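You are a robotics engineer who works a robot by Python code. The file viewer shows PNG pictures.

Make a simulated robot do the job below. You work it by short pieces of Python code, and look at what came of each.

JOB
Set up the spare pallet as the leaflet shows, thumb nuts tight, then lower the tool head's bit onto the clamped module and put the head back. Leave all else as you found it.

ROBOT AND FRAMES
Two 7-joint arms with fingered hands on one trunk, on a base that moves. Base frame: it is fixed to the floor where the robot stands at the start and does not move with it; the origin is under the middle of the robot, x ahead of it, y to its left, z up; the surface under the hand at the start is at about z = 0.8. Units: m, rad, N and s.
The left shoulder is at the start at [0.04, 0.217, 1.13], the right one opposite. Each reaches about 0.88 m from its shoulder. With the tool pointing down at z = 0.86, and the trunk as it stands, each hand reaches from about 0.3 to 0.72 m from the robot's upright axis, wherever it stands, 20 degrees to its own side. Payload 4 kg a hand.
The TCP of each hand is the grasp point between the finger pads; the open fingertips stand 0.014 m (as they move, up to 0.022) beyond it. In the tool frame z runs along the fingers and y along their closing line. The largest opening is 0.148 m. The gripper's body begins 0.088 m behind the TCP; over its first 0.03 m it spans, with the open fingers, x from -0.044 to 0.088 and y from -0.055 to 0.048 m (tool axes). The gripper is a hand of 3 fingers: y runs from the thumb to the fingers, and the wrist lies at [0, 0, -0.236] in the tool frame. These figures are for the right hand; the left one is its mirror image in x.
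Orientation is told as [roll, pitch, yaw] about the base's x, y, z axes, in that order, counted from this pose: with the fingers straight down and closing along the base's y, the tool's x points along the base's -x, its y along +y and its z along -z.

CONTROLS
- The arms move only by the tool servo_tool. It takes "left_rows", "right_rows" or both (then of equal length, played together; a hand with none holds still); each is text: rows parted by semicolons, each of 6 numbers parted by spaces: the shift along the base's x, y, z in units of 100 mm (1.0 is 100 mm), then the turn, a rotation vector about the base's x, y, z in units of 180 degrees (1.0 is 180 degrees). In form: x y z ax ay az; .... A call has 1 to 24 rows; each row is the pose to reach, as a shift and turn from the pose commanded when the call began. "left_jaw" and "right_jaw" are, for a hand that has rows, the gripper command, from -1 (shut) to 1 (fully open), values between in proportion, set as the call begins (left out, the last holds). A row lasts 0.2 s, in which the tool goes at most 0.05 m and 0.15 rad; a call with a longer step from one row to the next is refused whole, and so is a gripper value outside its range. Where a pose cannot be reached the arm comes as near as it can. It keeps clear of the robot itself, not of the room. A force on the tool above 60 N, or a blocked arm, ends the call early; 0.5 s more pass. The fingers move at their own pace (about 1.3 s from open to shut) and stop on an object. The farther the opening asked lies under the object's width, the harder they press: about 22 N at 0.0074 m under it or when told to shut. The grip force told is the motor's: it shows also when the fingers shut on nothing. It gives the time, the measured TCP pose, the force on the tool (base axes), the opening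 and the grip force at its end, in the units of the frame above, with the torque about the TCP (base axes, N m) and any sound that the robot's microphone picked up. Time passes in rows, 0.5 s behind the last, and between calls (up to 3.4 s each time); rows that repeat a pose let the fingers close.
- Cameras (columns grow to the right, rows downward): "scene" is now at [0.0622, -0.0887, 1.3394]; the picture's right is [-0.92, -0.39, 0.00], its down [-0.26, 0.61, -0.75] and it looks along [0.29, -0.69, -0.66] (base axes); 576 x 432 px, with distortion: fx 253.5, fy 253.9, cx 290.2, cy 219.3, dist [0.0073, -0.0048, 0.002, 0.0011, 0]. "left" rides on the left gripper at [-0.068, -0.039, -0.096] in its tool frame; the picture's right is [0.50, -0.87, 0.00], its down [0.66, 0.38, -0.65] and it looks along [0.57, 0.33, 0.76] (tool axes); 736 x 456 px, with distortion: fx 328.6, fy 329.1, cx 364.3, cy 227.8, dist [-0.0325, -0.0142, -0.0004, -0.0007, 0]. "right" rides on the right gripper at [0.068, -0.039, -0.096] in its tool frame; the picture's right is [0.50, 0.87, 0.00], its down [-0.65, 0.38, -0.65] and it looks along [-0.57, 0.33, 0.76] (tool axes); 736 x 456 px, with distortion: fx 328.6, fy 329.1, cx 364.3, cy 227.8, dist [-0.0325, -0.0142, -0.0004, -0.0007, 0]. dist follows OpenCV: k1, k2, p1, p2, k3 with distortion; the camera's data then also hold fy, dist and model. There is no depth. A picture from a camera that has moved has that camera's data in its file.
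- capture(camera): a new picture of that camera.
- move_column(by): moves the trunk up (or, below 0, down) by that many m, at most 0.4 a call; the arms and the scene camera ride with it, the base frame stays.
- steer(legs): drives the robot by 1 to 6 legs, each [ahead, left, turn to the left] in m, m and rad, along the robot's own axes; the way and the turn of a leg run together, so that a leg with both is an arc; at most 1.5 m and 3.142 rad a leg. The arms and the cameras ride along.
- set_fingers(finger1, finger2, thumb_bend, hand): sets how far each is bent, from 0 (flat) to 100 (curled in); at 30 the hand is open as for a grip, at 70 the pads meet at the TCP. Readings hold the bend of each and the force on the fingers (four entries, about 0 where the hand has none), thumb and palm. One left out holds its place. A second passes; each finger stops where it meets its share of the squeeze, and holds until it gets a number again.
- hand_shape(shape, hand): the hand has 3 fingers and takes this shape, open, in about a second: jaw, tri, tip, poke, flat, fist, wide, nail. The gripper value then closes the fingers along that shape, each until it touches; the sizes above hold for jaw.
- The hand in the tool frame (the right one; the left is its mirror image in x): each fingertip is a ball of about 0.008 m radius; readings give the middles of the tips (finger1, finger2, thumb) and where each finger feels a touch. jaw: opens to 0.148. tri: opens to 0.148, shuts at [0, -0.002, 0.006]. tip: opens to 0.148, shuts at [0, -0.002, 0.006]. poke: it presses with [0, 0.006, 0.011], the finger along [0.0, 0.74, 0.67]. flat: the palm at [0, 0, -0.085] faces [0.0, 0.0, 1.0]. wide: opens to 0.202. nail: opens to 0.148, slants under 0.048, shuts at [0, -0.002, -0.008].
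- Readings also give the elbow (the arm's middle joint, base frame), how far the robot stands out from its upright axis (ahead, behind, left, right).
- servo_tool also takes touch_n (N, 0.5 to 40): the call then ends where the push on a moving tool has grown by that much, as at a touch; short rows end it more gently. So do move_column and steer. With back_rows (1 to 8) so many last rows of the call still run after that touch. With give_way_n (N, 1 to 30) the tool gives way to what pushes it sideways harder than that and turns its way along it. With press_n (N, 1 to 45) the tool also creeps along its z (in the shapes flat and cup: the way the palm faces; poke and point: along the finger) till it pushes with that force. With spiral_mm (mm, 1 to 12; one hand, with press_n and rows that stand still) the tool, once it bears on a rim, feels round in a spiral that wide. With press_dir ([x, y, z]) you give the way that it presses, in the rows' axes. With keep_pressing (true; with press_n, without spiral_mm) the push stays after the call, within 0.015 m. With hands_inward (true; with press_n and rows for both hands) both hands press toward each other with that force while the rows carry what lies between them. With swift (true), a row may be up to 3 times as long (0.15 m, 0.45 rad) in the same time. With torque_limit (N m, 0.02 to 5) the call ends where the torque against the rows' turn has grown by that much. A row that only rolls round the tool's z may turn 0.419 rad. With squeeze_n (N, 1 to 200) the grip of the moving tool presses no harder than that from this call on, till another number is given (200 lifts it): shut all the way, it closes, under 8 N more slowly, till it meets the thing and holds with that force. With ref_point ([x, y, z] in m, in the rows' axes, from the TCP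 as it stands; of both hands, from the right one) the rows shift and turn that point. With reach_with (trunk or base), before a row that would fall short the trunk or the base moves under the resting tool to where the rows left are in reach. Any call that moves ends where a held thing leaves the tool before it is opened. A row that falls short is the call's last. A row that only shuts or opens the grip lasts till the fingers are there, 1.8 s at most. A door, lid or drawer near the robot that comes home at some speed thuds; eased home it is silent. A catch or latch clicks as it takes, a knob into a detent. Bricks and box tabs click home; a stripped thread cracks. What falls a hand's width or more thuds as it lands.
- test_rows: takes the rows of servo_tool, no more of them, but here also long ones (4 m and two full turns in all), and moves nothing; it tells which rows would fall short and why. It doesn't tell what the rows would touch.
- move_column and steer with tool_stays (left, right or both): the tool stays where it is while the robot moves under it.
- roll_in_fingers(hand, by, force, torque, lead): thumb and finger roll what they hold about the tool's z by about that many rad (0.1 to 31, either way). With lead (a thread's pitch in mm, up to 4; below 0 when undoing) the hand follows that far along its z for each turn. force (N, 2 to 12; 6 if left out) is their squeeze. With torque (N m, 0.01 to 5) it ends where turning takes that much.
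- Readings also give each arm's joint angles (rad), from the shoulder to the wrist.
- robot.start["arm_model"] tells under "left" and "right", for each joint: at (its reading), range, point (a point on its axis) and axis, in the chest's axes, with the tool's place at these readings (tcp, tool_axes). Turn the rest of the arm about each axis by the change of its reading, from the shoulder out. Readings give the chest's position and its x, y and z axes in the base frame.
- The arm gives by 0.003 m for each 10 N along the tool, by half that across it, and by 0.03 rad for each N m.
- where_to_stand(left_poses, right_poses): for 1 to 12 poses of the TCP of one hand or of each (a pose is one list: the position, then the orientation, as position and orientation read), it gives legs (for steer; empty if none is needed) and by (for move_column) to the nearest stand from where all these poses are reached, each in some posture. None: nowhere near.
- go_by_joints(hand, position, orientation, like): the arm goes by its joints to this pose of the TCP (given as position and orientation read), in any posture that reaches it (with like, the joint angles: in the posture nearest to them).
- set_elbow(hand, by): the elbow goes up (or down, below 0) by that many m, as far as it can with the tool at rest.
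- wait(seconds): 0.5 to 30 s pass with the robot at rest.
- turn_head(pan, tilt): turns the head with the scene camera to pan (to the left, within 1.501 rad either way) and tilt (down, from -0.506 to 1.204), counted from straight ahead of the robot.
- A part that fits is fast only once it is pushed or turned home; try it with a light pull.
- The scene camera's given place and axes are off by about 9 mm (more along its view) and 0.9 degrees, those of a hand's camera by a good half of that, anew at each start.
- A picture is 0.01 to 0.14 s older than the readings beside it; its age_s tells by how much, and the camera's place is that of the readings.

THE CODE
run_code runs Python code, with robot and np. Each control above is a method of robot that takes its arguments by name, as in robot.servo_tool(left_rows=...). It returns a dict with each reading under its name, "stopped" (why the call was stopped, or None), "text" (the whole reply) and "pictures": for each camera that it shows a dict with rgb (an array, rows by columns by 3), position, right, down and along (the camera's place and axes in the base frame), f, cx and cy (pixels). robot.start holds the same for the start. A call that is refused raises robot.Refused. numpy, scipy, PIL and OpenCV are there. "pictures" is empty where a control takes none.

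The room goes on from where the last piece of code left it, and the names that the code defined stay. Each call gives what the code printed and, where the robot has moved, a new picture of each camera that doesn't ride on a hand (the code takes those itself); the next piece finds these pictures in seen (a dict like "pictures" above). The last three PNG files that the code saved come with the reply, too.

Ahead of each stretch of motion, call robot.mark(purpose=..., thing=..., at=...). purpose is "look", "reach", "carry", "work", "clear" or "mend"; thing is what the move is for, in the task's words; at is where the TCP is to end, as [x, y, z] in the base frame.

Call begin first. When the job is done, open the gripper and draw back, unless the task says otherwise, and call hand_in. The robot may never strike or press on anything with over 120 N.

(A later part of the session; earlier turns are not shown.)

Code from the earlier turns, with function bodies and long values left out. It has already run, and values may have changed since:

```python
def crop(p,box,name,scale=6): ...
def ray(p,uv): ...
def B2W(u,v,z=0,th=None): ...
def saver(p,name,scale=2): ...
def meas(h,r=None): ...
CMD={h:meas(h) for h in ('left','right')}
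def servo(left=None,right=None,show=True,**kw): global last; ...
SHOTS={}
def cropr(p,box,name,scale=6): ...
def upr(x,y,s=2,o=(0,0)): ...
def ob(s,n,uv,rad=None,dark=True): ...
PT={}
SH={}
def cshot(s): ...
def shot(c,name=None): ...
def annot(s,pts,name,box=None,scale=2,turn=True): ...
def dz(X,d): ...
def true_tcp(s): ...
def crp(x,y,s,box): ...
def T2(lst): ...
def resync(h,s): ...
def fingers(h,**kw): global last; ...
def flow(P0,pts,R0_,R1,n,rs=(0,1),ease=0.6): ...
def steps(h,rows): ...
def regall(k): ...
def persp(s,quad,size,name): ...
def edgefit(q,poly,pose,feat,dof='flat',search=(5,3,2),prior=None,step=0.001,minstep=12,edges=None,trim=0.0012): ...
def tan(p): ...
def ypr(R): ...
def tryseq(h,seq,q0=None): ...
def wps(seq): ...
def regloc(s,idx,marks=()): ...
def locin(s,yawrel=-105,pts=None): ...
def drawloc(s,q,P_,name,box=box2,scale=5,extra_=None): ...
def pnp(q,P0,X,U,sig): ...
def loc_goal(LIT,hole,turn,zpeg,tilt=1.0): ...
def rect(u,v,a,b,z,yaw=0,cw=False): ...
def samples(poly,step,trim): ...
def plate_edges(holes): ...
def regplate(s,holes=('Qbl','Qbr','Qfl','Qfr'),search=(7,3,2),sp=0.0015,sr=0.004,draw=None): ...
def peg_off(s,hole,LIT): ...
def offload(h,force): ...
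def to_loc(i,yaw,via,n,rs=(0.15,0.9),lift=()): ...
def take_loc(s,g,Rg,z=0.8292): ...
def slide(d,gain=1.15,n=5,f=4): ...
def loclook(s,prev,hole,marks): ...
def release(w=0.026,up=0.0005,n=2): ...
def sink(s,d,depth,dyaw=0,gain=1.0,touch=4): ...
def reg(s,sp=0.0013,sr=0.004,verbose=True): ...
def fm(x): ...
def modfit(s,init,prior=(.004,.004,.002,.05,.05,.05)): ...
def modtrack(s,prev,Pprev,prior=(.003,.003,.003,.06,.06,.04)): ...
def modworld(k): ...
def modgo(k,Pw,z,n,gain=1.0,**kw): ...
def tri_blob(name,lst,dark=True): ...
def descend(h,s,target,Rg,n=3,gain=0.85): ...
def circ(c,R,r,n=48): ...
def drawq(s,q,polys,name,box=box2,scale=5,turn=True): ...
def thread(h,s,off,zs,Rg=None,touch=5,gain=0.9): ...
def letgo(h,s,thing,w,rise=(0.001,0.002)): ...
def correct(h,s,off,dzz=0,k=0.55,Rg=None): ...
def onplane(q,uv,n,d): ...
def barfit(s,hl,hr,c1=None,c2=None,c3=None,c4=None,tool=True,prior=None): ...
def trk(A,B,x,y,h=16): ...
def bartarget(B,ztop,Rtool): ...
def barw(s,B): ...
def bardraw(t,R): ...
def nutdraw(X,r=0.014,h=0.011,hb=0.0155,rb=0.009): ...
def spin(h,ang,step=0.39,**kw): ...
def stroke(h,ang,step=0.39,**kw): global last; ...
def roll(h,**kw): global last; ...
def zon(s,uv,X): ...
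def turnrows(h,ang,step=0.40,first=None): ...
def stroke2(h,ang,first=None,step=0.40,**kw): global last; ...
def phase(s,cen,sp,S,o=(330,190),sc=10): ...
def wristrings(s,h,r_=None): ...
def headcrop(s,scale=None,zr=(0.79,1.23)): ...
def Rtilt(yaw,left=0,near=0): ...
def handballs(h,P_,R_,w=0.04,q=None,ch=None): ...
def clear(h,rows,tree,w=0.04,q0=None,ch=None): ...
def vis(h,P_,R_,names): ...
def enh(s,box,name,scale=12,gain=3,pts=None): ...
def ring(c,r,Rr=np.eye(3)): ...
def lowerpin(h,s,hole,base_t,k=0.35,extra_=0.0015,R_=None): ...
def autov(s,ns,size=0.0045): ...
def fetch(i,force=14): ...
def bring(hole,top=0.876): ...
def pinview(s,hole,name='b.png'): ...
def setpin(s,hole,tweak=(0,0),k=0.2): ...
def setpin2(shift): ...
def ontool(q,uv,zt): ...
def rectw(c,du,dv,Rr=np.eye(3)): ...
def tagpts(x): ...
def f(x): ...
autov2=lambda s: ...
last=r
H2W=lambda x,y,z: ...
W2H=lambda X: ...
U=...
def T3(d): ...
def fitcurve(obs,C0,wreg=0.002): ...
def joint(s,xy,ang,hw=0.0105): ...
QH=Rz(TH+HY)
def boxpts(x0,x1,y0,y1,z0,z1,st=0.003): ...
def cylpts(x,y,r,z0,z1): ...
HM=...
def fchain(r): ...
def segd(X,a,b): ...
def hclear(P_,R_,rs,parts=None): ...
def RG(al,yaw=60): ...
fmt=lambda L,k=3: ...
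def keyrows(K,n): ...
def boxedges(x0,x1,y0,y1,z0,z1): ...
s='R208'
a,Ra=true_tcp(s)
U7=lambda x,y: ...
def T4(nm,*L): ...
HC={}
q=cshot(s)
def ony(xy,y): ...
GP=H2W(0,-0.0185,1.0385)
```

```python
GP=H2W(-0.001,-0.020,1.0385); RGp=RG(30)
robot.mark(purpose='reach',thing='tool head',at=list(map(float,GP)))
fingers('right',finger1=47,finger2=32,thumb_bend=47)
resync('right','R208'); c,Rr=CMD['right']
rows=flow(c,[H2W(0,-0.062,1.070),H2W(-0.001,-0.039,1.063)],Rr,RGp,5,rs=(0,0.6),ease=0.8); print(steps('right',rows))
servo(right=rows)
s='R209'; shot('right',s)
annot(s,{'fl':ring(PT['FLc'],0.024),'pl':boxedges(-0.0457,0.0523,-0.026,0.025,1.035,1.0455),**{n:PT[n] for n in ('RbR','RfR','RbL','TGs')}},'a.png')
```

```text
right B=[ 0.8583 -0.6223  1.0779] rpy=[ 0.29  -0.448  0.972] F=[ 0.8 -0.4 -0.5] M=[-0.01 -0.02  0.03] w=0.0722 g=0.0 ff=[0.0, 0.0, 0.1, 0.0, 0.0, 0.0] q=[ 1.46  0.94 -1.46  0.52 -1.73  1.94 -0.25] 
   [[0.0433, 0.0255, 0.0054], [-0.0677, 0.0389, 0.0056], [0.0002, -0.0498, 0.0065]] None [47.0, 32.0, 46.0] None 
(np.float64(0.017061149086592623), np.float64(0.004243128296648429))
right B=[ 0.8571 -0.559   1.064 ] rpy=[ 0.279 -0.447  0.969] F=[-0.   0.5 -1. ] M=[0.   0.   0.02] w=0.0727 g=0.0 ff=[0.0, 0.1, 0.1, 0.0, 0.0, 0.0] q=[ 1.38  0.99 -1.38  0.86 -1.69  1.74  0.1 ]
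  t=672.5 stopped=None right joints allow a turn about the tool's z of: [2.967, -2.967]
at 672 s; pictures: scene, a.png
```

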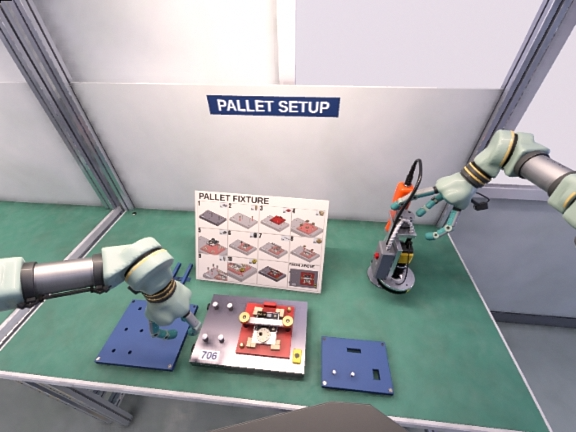

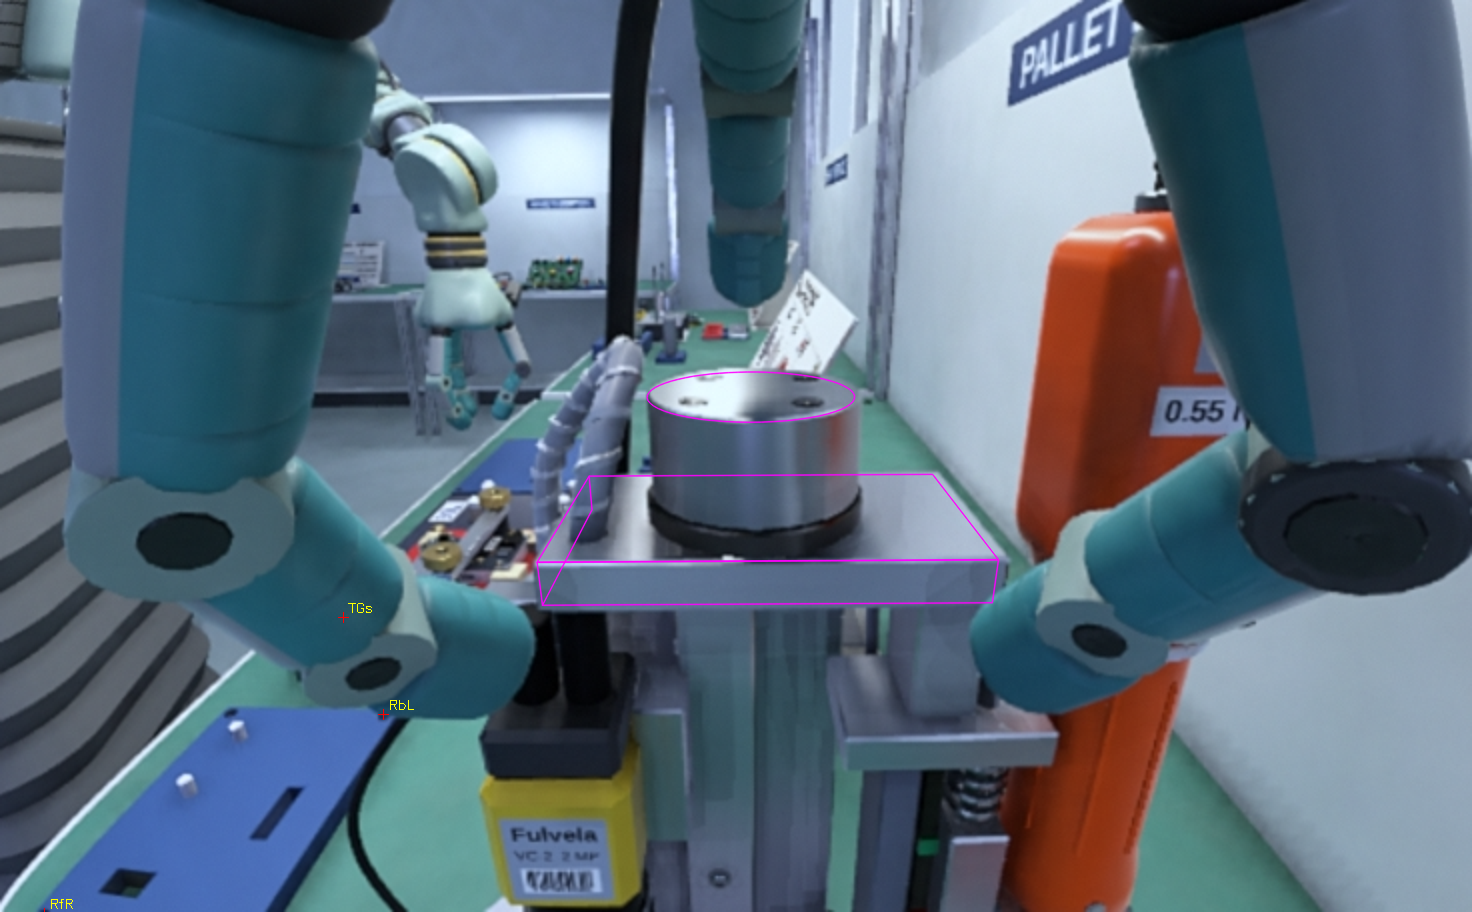

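```python
s='R209'
PT.update(cFRt=H2W(-0.0455,-0.026,1.0455),cFRb=H2W(-0.0455,-0.026,1.0352),cBRt=H2W(0.0523,-0.0255,1.0455),cBRb=H2W(0.0523,-0.0255,1.0352),cBLt=H2W(0.0517,0.025,1.0455))
for i,xy in enumerate(((709,377),(806,377),(808,402),(693,402))): ob(s,'bo%d'%i,upr(*xy))
for n,xy in dict(cFRt=(540,563),cFRb=(543,607),cBRt=(1007,561),cBLt=(942,474)).items(): ob(s,n,upr(*xy))
reg(s,sp=0.002); a,Ra=true_tcp(s); print('tcp H',np.round(W2H(a),4),np.round(Ra[:,2]@QH,3),np.round(W2H(meas('right')[0]),4))
T4('slideFR',('R208',upr(812,632)),('R209',upr(844,738)),('R207',U7(1003,668)))
T4('slideBR',('R208',upr(963,630)),('R209',upr(1057,733)))
T4('label',('R208',upr(1008,381)),('R209',upr(1158,387)),('S26',U['S26'](752,697)))
T4('colscrew',('R208',upr(726,764)),('R209',upr(719,878)))
print(fmt(hclear(a,Ra,[0.0503,0.078,0.05]),5))
cropr(SHOTS[s],(240,150,540,370),'a.png',5)
```

```text
R209 shift [ 0.5  3.2 -1.4 -0.6  2.3  3.1] res {'bo0': [-0.1, -0.3], 'bo1': [-0.0, -0.8], 'bo2': [-0.1, -1.0], 'bo3': [-0.7, -0.3], 'cFRt': [1.5, 0.1], 'cFRb': [0.3, 0.6], 'cBRt': [-0.6, 1.1], 'cBLt': [2.2, 0.7]} tcp [ 0.8567 -0.5574  1.0639]
tcp H [-0.0006 -0.0367  1.0639] [ 0.001  0.494 -0.869] [-0.0002 -0.0384  1.064 ]
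slideFR [ 0.02   -0.0284  1.0018] [[-0.2, 0.3], [-0.5, -0.2], [0.4, -0.4]]
slideBR [ 0.0689 -0.0272  1.0011] [[-0.3, 0.3], [0.5, -0.4]]
label [ 0.0693 -0.0389  1.0851] [[-0.1, 0.3], [-3.8, -0.2], [-0.5, 0.1]]
colscrew [-0.0109  0.0007  0.9198] [[0.2, -0.0], [-0.2, 0.0]]
[(15, 'f2', 'flange'), (15, 'th', 'orange'), (16, 'f2', 'cable'), (21, 'th', 'plate'), (21, 'f1', 'plate')]
at 672 s; pictures: a.png
```

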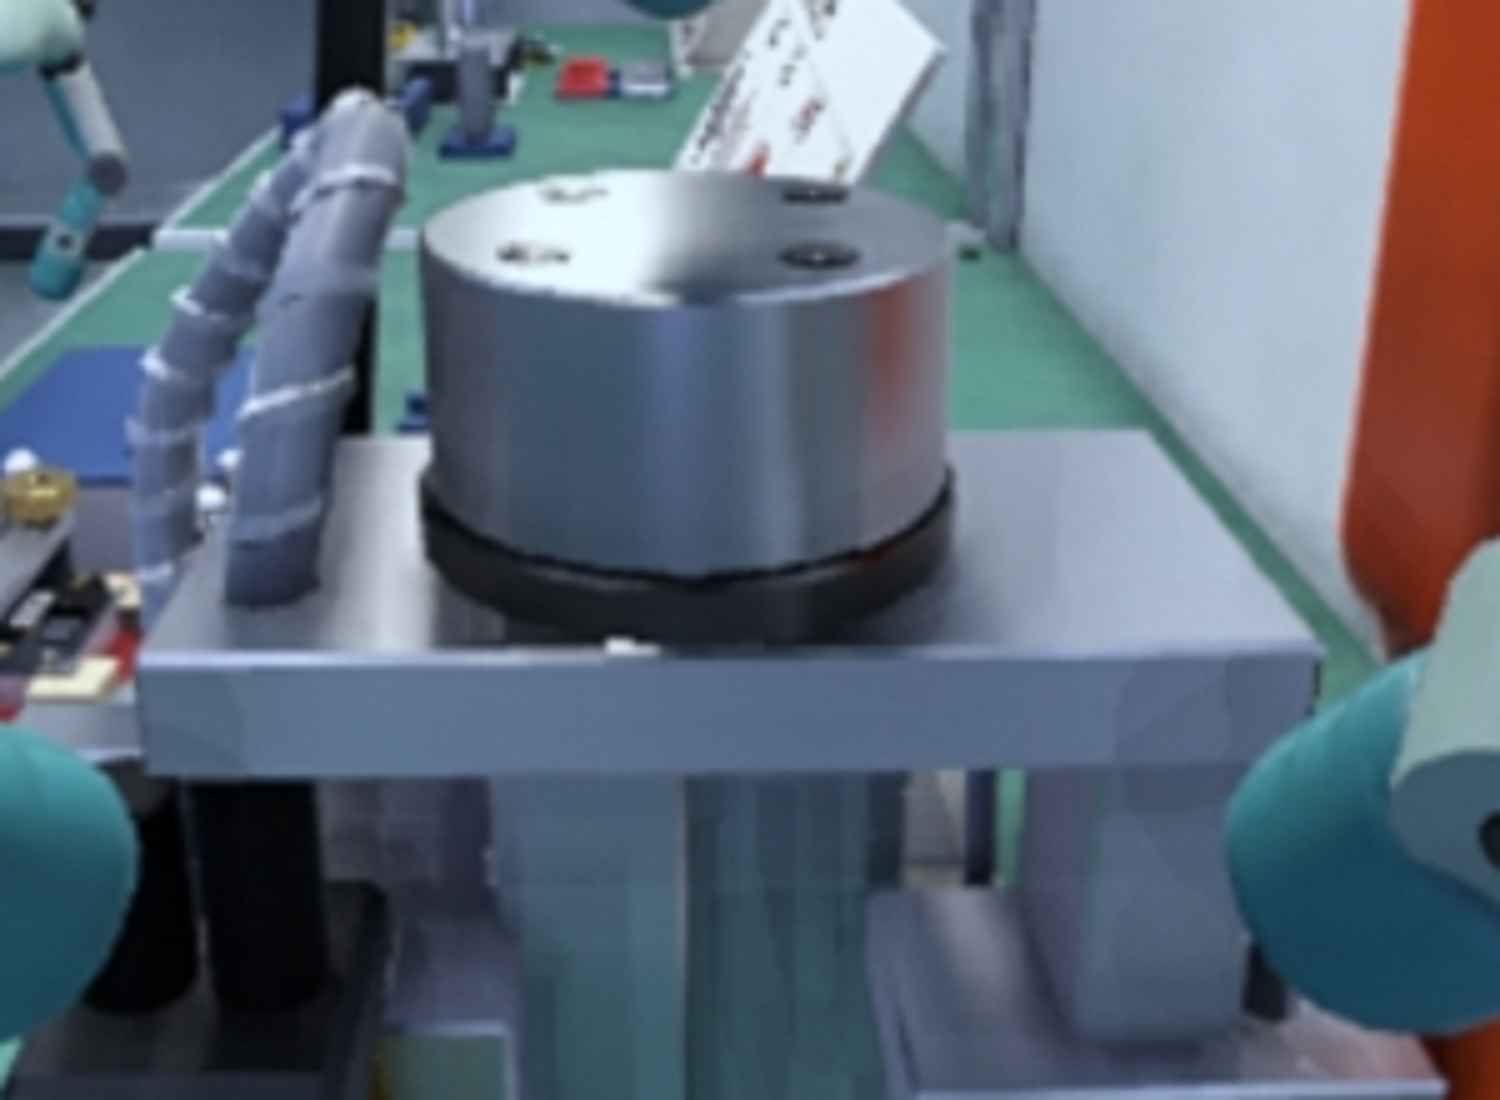

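```python
resync('right','R209'); c,Rr=CMD['right']
rows=[(H2W(-0.0008,-0.0325,1.058),RGp),(H2W(-0.001,-0.028,1.051),RGp),(H2W(-0.001,-0.024,1.044),RGp),(H2W(-0.001,-0.0208,1.0385),RGp)]
r=servo(right=rows,touch_n=2.5)
s='R210'; shot('right',s); SH[s]=SH['R209'].copy()
annot(s,{'fl':ring(PT['FLc'],0.024),'pl':boxedges(-0.0457,0.0523,-0.026,0.025,1.035,1.0455)},'a.png')
shot('scene','S210'); crop(SHOTS['S210']['rgb'],(365,150,490,300),'b.png',7)
```

```text
right B=[ 0.8576 -0.5436  1.04  ] rpy=[ 0.287 -0.452  0.968] F=[ 0.2 -0.4 -0.7] M=[ 0.02 -0.01 -0.01] w=0.0727 g=0.1 ff=[0.0, 0.1, 0.0, 0.0, 0.0, 0.0] q=[ 1.32  0.97 -1.35  0.86 -1.66  1.68  0.13]
  t=674.1 stopped=None right joints allow a turn about the tool's z of: [2.793, -3.142]
at 674 s; pictures: scene, a.png, b.png
```

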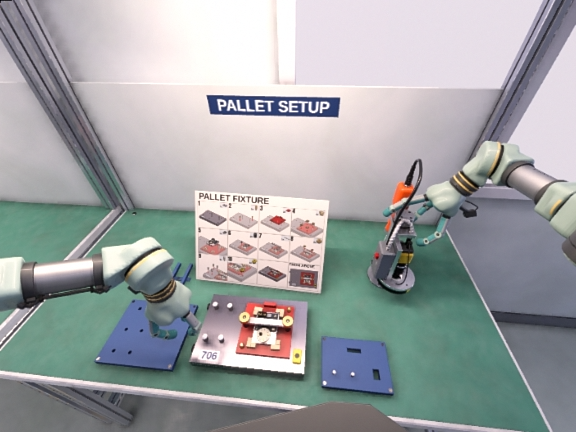

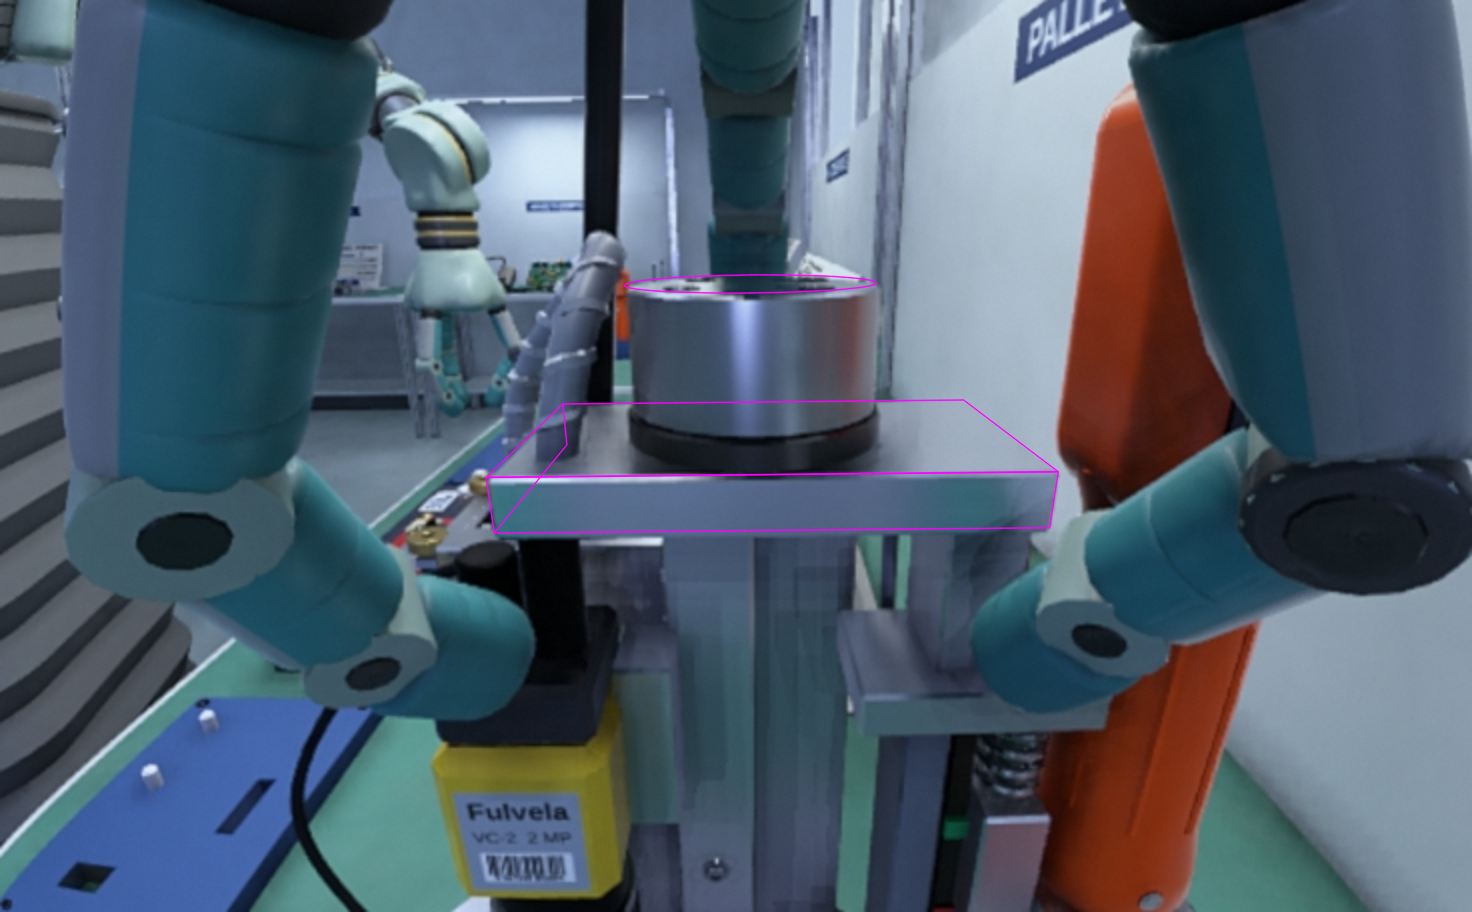

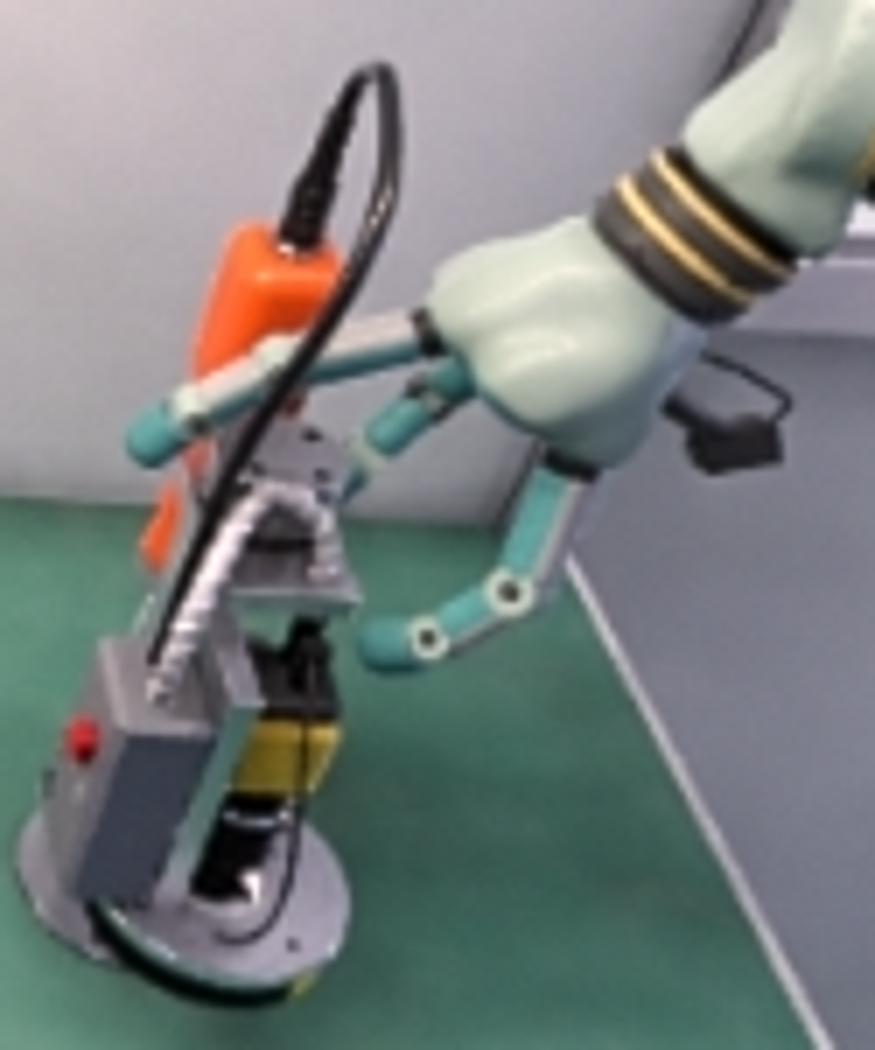

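```python
s='R210'
for i,xy in enumerate(((697,280),(814,278),(817,288),(681,289))): ob(s,'bo%d'%i,upr(*xy))
for n,xy in dict(cFRt=(488,479),cFRb=(495,535),cBRt=(1059,473),cBRb=(1050,533),cBLt=(967,402)).items(): ob(s,n,upr(*xy))
reg(s,sp=0.002); a,Ra=true_tcp(s); print('tcp H',np.round(W2H(a),4),np.round(Ra[:,2]@QH,3),np.round(W2H(meas('right')[0]),4))
for rl,ru in ((0.05,0.078),(0.044,0.072),(0.038,0.067),(0.034,0.064),(0.03,0.061),(0.026,0.058)):
    print(rl,ru,[(round(d*1000,1),x,y) for d,x,y in hclear(a,Ra,[rl,ru,rl])[:5]],'tips',np.round(W2H(a+Ra@[0.866*rl,0.5*rl,0.006]),4),np.round(W2H(a+Ra@[-0.866*ru,0.5*ru,0.006]),4))
```

```text
R210 shift [ 0.4  3.9 -1.1 -2.5 -0.8  1.1] res {'bo0': [-1.1, 0.2], 'bo1': [0.8, -0.7], 'bo2': [0.1, -0.3], 'bo3': [0.7, 0.1], 'cFRt': [0.1, -0.0], 'cFRb': [-0.3, 0.5], 'cBRt': [-0.4, -0.5], 'cBRb': [-0.5, 2.1], 'cBLt': [2.3, 0.1]} tcp [ 0.8575 -0.5406  1.0388]
tcp H [ 0.0001 -0.0199  1.0388] [ 0.002  0.503 -0.864] [ 0.0002 -0.023   1.04  ]
0.05 0.078 [(np.float64(7.0), 'f1', 'camera'), (np.float64(7.5), 'th', 'orange'), (np.float64(7.8), 'th', 'post'), (np.float64(8.9), 'th', 'slide'), (np.float64(9.4), 'f1', 'plate')] tips [-0.0433 -0.0384  1.021 ] [0.0003 0.0505 1.0728]
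0.044 0.072 [(np.float64(5.1), 'th', 'post'), (np.float64(6.1), 'f2', 'flange'), (np.float64(6.6), 'f1', 'plate'), (np.float64(6.8), 'th', 'plate'), (np.float64(8.3), 'f1', 'camera')] tips [-0.0381 -0.0358  1.0225] [0.0003 0.0453 1.0698]
0.038 0.067 [(np.float64(2.3), 'f2', 'flange'), (np.float64(3.0), 'th', 'post'), (np.float64(3.8), 'f1', 'plate'), (np.float64(4.0), 'th', 'plate'), (np.float64(10.7), 'f1', 'camera')] tips [-0.0329 -0.0332  1.024 ] [0.0003 0.041  1.0673]
0.034 0.064 [(np.float64(0.0), 'f2', 'flange'), (np.float64(1.9), 'f1', 'plate'), (np.float64(2.1), 'th', 'plate'), (np.float64(2.7), 'th', 'post'), (np.float64(11.5), 'f1', 'column')] tips [-0.0294 -0.0315  1.025 ] [0.0003 0.0384 1.0658]
0.03 0.061 [(np.float64(-2.3), 'f2', 'flange'), (np.float64(0.1), 'f1', 'plate'), (np.float64(0.2), 'th', 'plate'), (np.float64(3.8), 'th', 'post'), (np.float64(8.0), 'f1', 'column')] tips [-0.026  -0.0298  1.026 ] [0.0003 0.0358 1.0643]
0.026 0.058 [(np.float64(-4.5), 'f2', 'flange'), (np.float64(-1.7), 'f1', 'plate'), (np.float64(-1.6), 'th', 'plate'), (np.float64(4.7), 'f1', 'column'), (np.float64(4.9), 'th', 'column')] tips [-0.0225 -0.0281  1.0271] [0.0003 0.0332 1.0627]
at 674 s; pictures: none, as the robot has not moved
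```

```python
G0=meas('right'); G0true=true_tcp('R210'); F_empty=np.array(last['right_force']); M_empty=np.array(last['right_moment'])
r=fingers('right',finger1=66,finger2=48,thumb_bend=66)
print(r['text'][r['text'].find('right_position'):][:900])
s='R211'; shot('right',s); SH[s]=SH['R210'].copy()
annot(s,{'fl':ring(PT['FLc'],0.024),'pl':boxedges(-0.0457,0.0523,-0.026,0.025,1.035,1.0455)},'a.png')
shot('scene','S211'); crop(SHOTS['S211']['rgb'],(365,150,490,300),'b.png',7)
```

```text
right B=[ 0.8595 -0.5457  1.0381] rpy=[ 0.282 -0.448  0.967] F=[4.  0.2 0. ] M=[-0.22  0.07 -0.06] w=0.0136 g=11.4 ff=[0.8, 9.3, 0.1, 0.1, 13.0, 0.1] q=[ 1.32  0.97 -1.36  0.86 -1.67  1.67  0.14] 
   [[0.0162, 0.0084, 0.0076], [-0.0507, 0.0306, 0.007], [-0.0002, -0.0162, 0.0062]] [[0.0131, 0.0132, 0.0014], [-0.051, 0.0332, -0.0097], [-0.0034, -0.0154, 0.0012]] [64.0, 42.0, 67.0] None 
right_position: [0.5699, -0.8437, 1.0381]
right_orientation: [0.282, -0.448, 0.556]
right_force: [3.7, -1.4, 0.0]
right_mean force: [1.19, -0.44, -0.01]
right_moment: [-0.17, 0.15, -0.06]
right_gripper_width: 0.0136
right_grip_force: 11.4
right_shape: fingers
right_bend: [64.0, 42.0, 67.0]
right_finger forces: [0.8, 9.3, 0.1, 0.1, 13.0, 0.1]
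right_fingertips: [[0.0162, 0.0084, 0.0076], [-0.0507, 0.0306, 0.007], [-0.0002, -0.0162, 0.0062]]
right_touch: [[0.0131, 0.0132, 0.0014], [-0.051, 0.0332, -0.0097], [-0.0034, -0.0154, 0.0012]]
right_joint angles: [1.319, 0.967, -1.356, 0.862, -1.669, 1.674, 0.136]
right_elbow: [0.2528, -0.8529, 1.2737]
trunk travel left (down, up): [-0.496, 0.01]
robot x, y, heading: [0.0525, -0.3234, -0.119]
stands out: [0.622, 0.276, 0.482, 0.621]
chest position: [0.0572, -0.3289, 1.3262]
chest axes: [[0.9927, -0.1206, -0.006], [0.1206, 0.9927, 0.0019], [0.0057, -
at 676 s; pictures: scene, a.png, b.png
```

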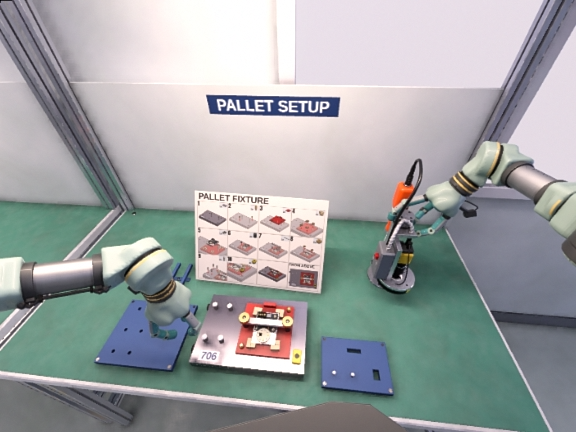

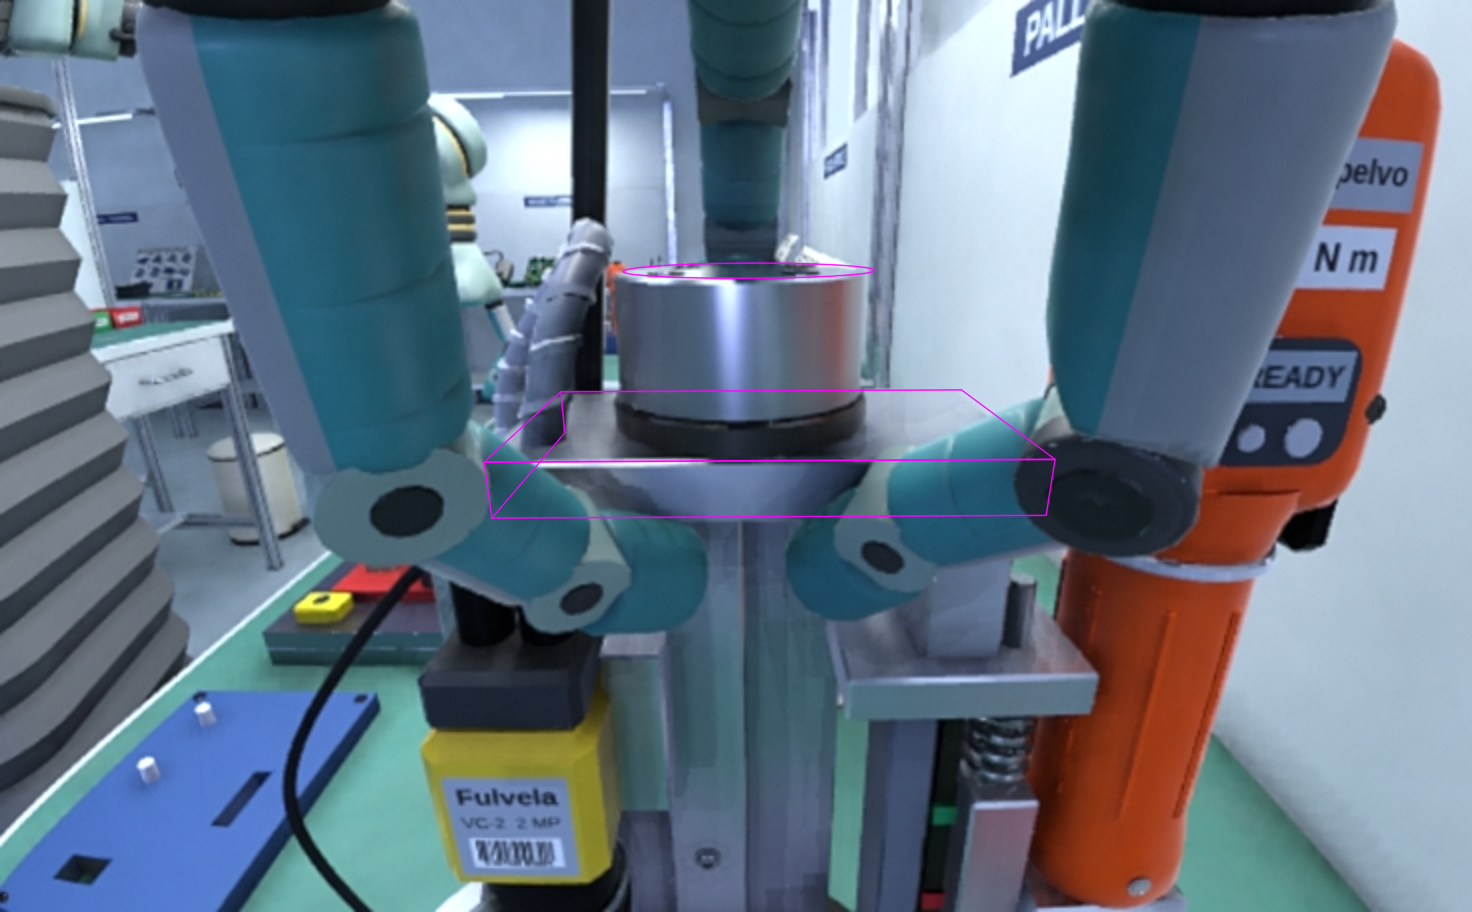

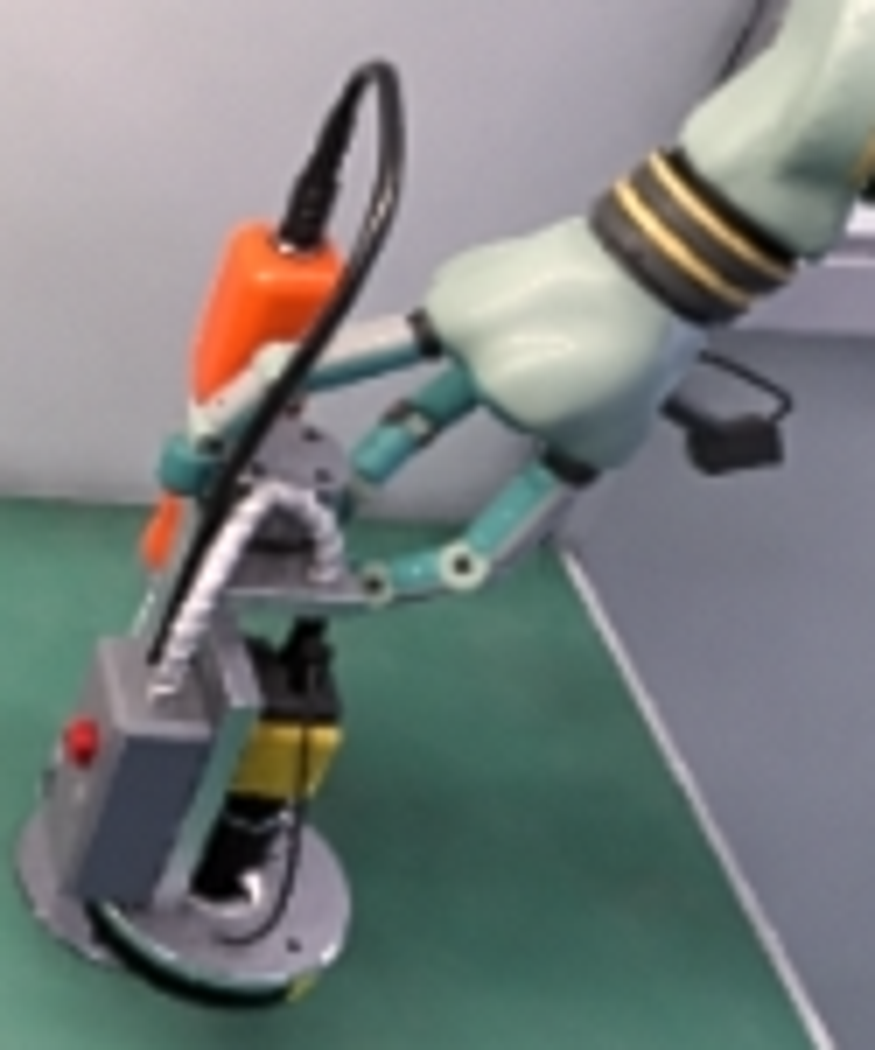

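```python
robot.mark(purpose='carry',thing='tool head',at=[float(v) for v in B2W(0.594,-0.252,1.072)])
c,Rr=CMD['right']; GC=(c.copy(),Rr.copy())
r=servo(right=[(dz(c,z),Rr) for z in (0.0,0.002,0.005,0.009,0.013,0.016)])
print(r['right_fingertips'],r.get('right_touch'),r['right_bend'])
s='R212'; shot('right',s); saver(SHOTS[s],'a.png',2)
shot('scene','S212'); crop(SHOTS['S212']['rgb'],(365,150,490,300),'b.png',7)
shot('left','L212'); cropr(SHOTS['L212'],(0,0,140,130),'c.png',8)
```

```text
right B=[ 0.8596 -0.5446  1.0636] rpy=[ 0.28  -0.461  0.969] F=[1.4 0.4 0.5] M=[-0.    0.03 -0.05] w=0.0064 g=0.9 ff=[0.4, 1.3, 0.0, 0.0, 0.1, 0.0] q=[ 1.36  0.99 -1.36  0.89 -1.68  1.71  0.15]
  t=677.6 stopped=None right joints allow a turn about the tool's z of: [2.793, -3.142]
[[0.015, 0.0146, 0.0076], [-0.0423, 0.0223, 0.0067], [-0.0007, 0.0025, -0.0051]] [[0.0101, 0.0187, 0.0154], [-0.0352, 0.0257, 0.0079], None] [64.0, 48.0, 71.0]
at 678 s; pictures: scene, a.png, b.png, c.png
```

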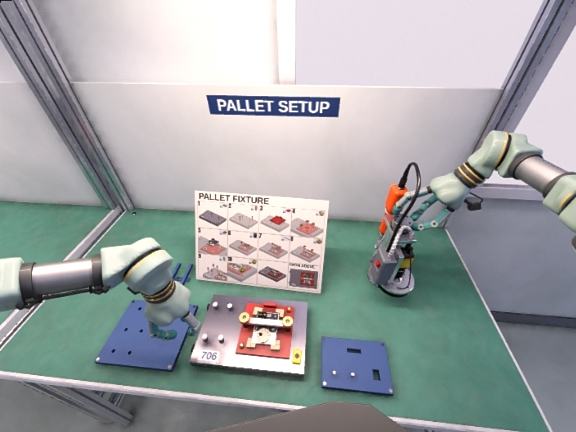

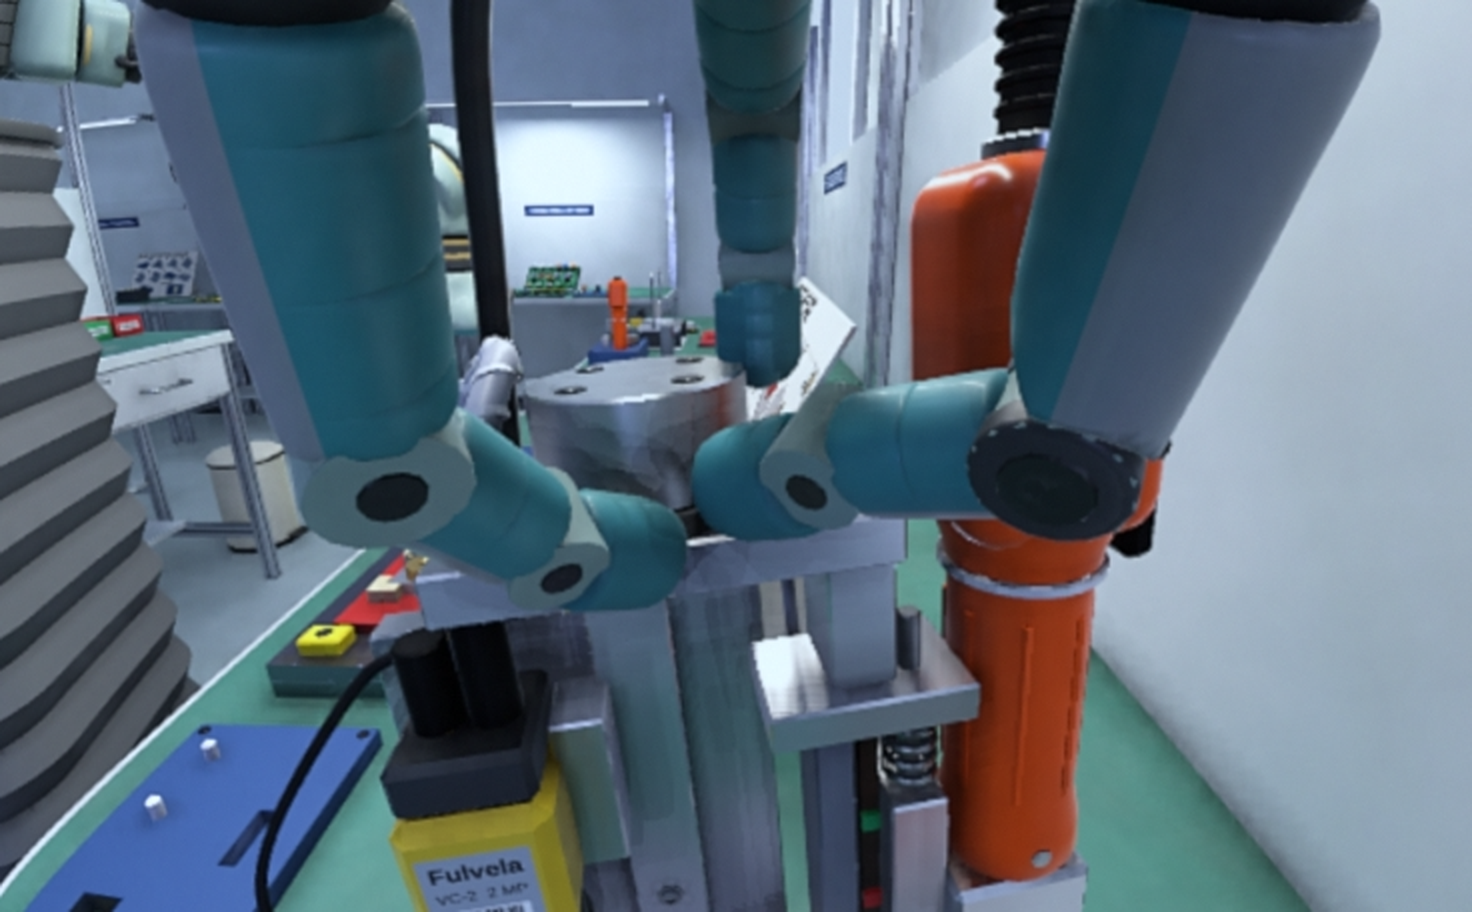

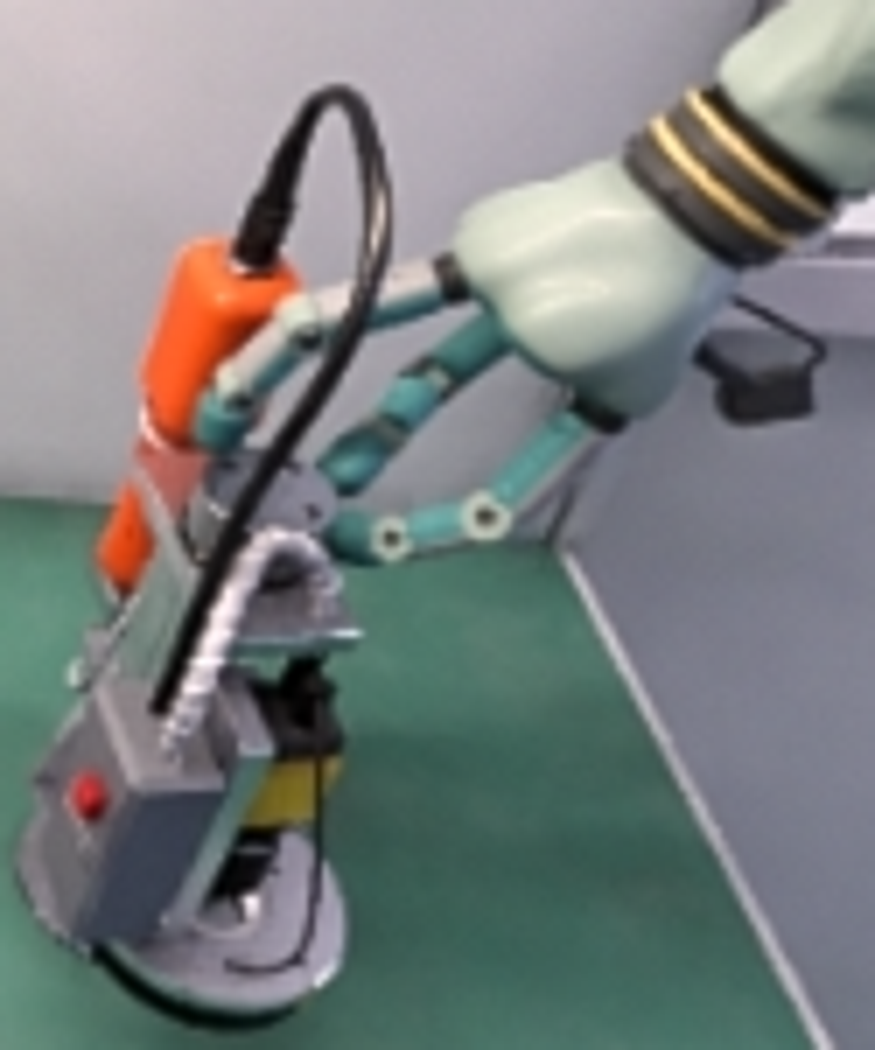

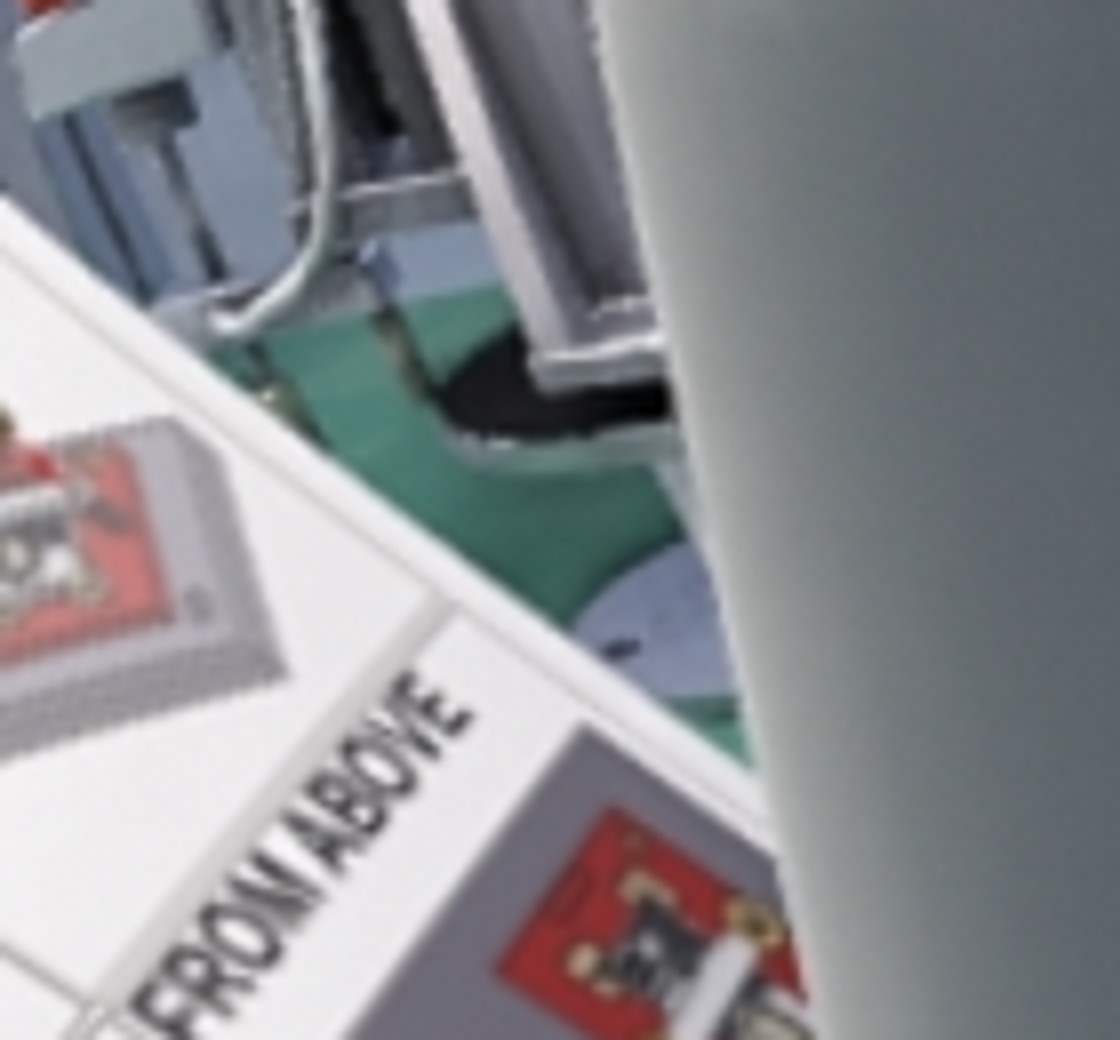

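```python
print(last['text'][last['text'].find('right_position'):])
s='R213'; shot('right',s); saver(SHOTS[s],'a.png',2)
shot('scene','S213'); crop(SHOTS['S213']['rgb'],(355,150,480,310),'b.png',7)
shot('left','L213'); cropr(SHOTS['L213'],(0,0,140,130),'c.png',8)
print(np.abs(SHOTS['R213']['rgb'].astype(float)-SHOTS['R212']['rgb']).mean())
```

```text
right_position: [0.5704, -0.8427, 1.0636]
right_orientation: [0.28, -0.461, 0.558]
right_force: [1.4, -0.2, 0.5]
right_moment: [0.01, 0.03, -0.05]
right_gripper_width: 0.0064
right_grip_force: 0.9
right_shape: fingers
right_bend: [64.0, 48.0, 71.0]
right_finger forces: [0.4, 1.3, 0.0, 0.0, 0.1, 0.0]
right_fingertips: [[0.015, 0.0146, 0.0076], [-0.0423, 0.0223, 0.0067], [-0.0007, 0.0025, -0.0051]]
right_touch: [[0.0101, 0.0187, 0.0154], [-0.0352, 0.0257, 0.0079], -]
right_joint angles: [1.363, 0.988, -1.356, 0.894, -1.679, 1.707, 0.152]
right_elbow: [0.2481, -0.8547, 1.2862]
right joints allow a turn about the tool's z of: [2.793, -3.142]
trunk travel left (down, up): [-0.496, 0.01]
robot x, y, heading: [0.0525, -0.3234, -0.119]
stands out: [0.618, 0.276, 0.483, 0.622]
chest position: [0.0552, -0.3273, 1.3247]
chest axes: [[0.9927, -0.1205, -0.0053], [0.1205, 0.9927, 0.0013], [0.0051, -0.0019, 1.0]]
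head pan, tilt: [-0.201, 0.7]
0.7979675184337656
at 678 s; pictures: a.png, b.png, c.png
```

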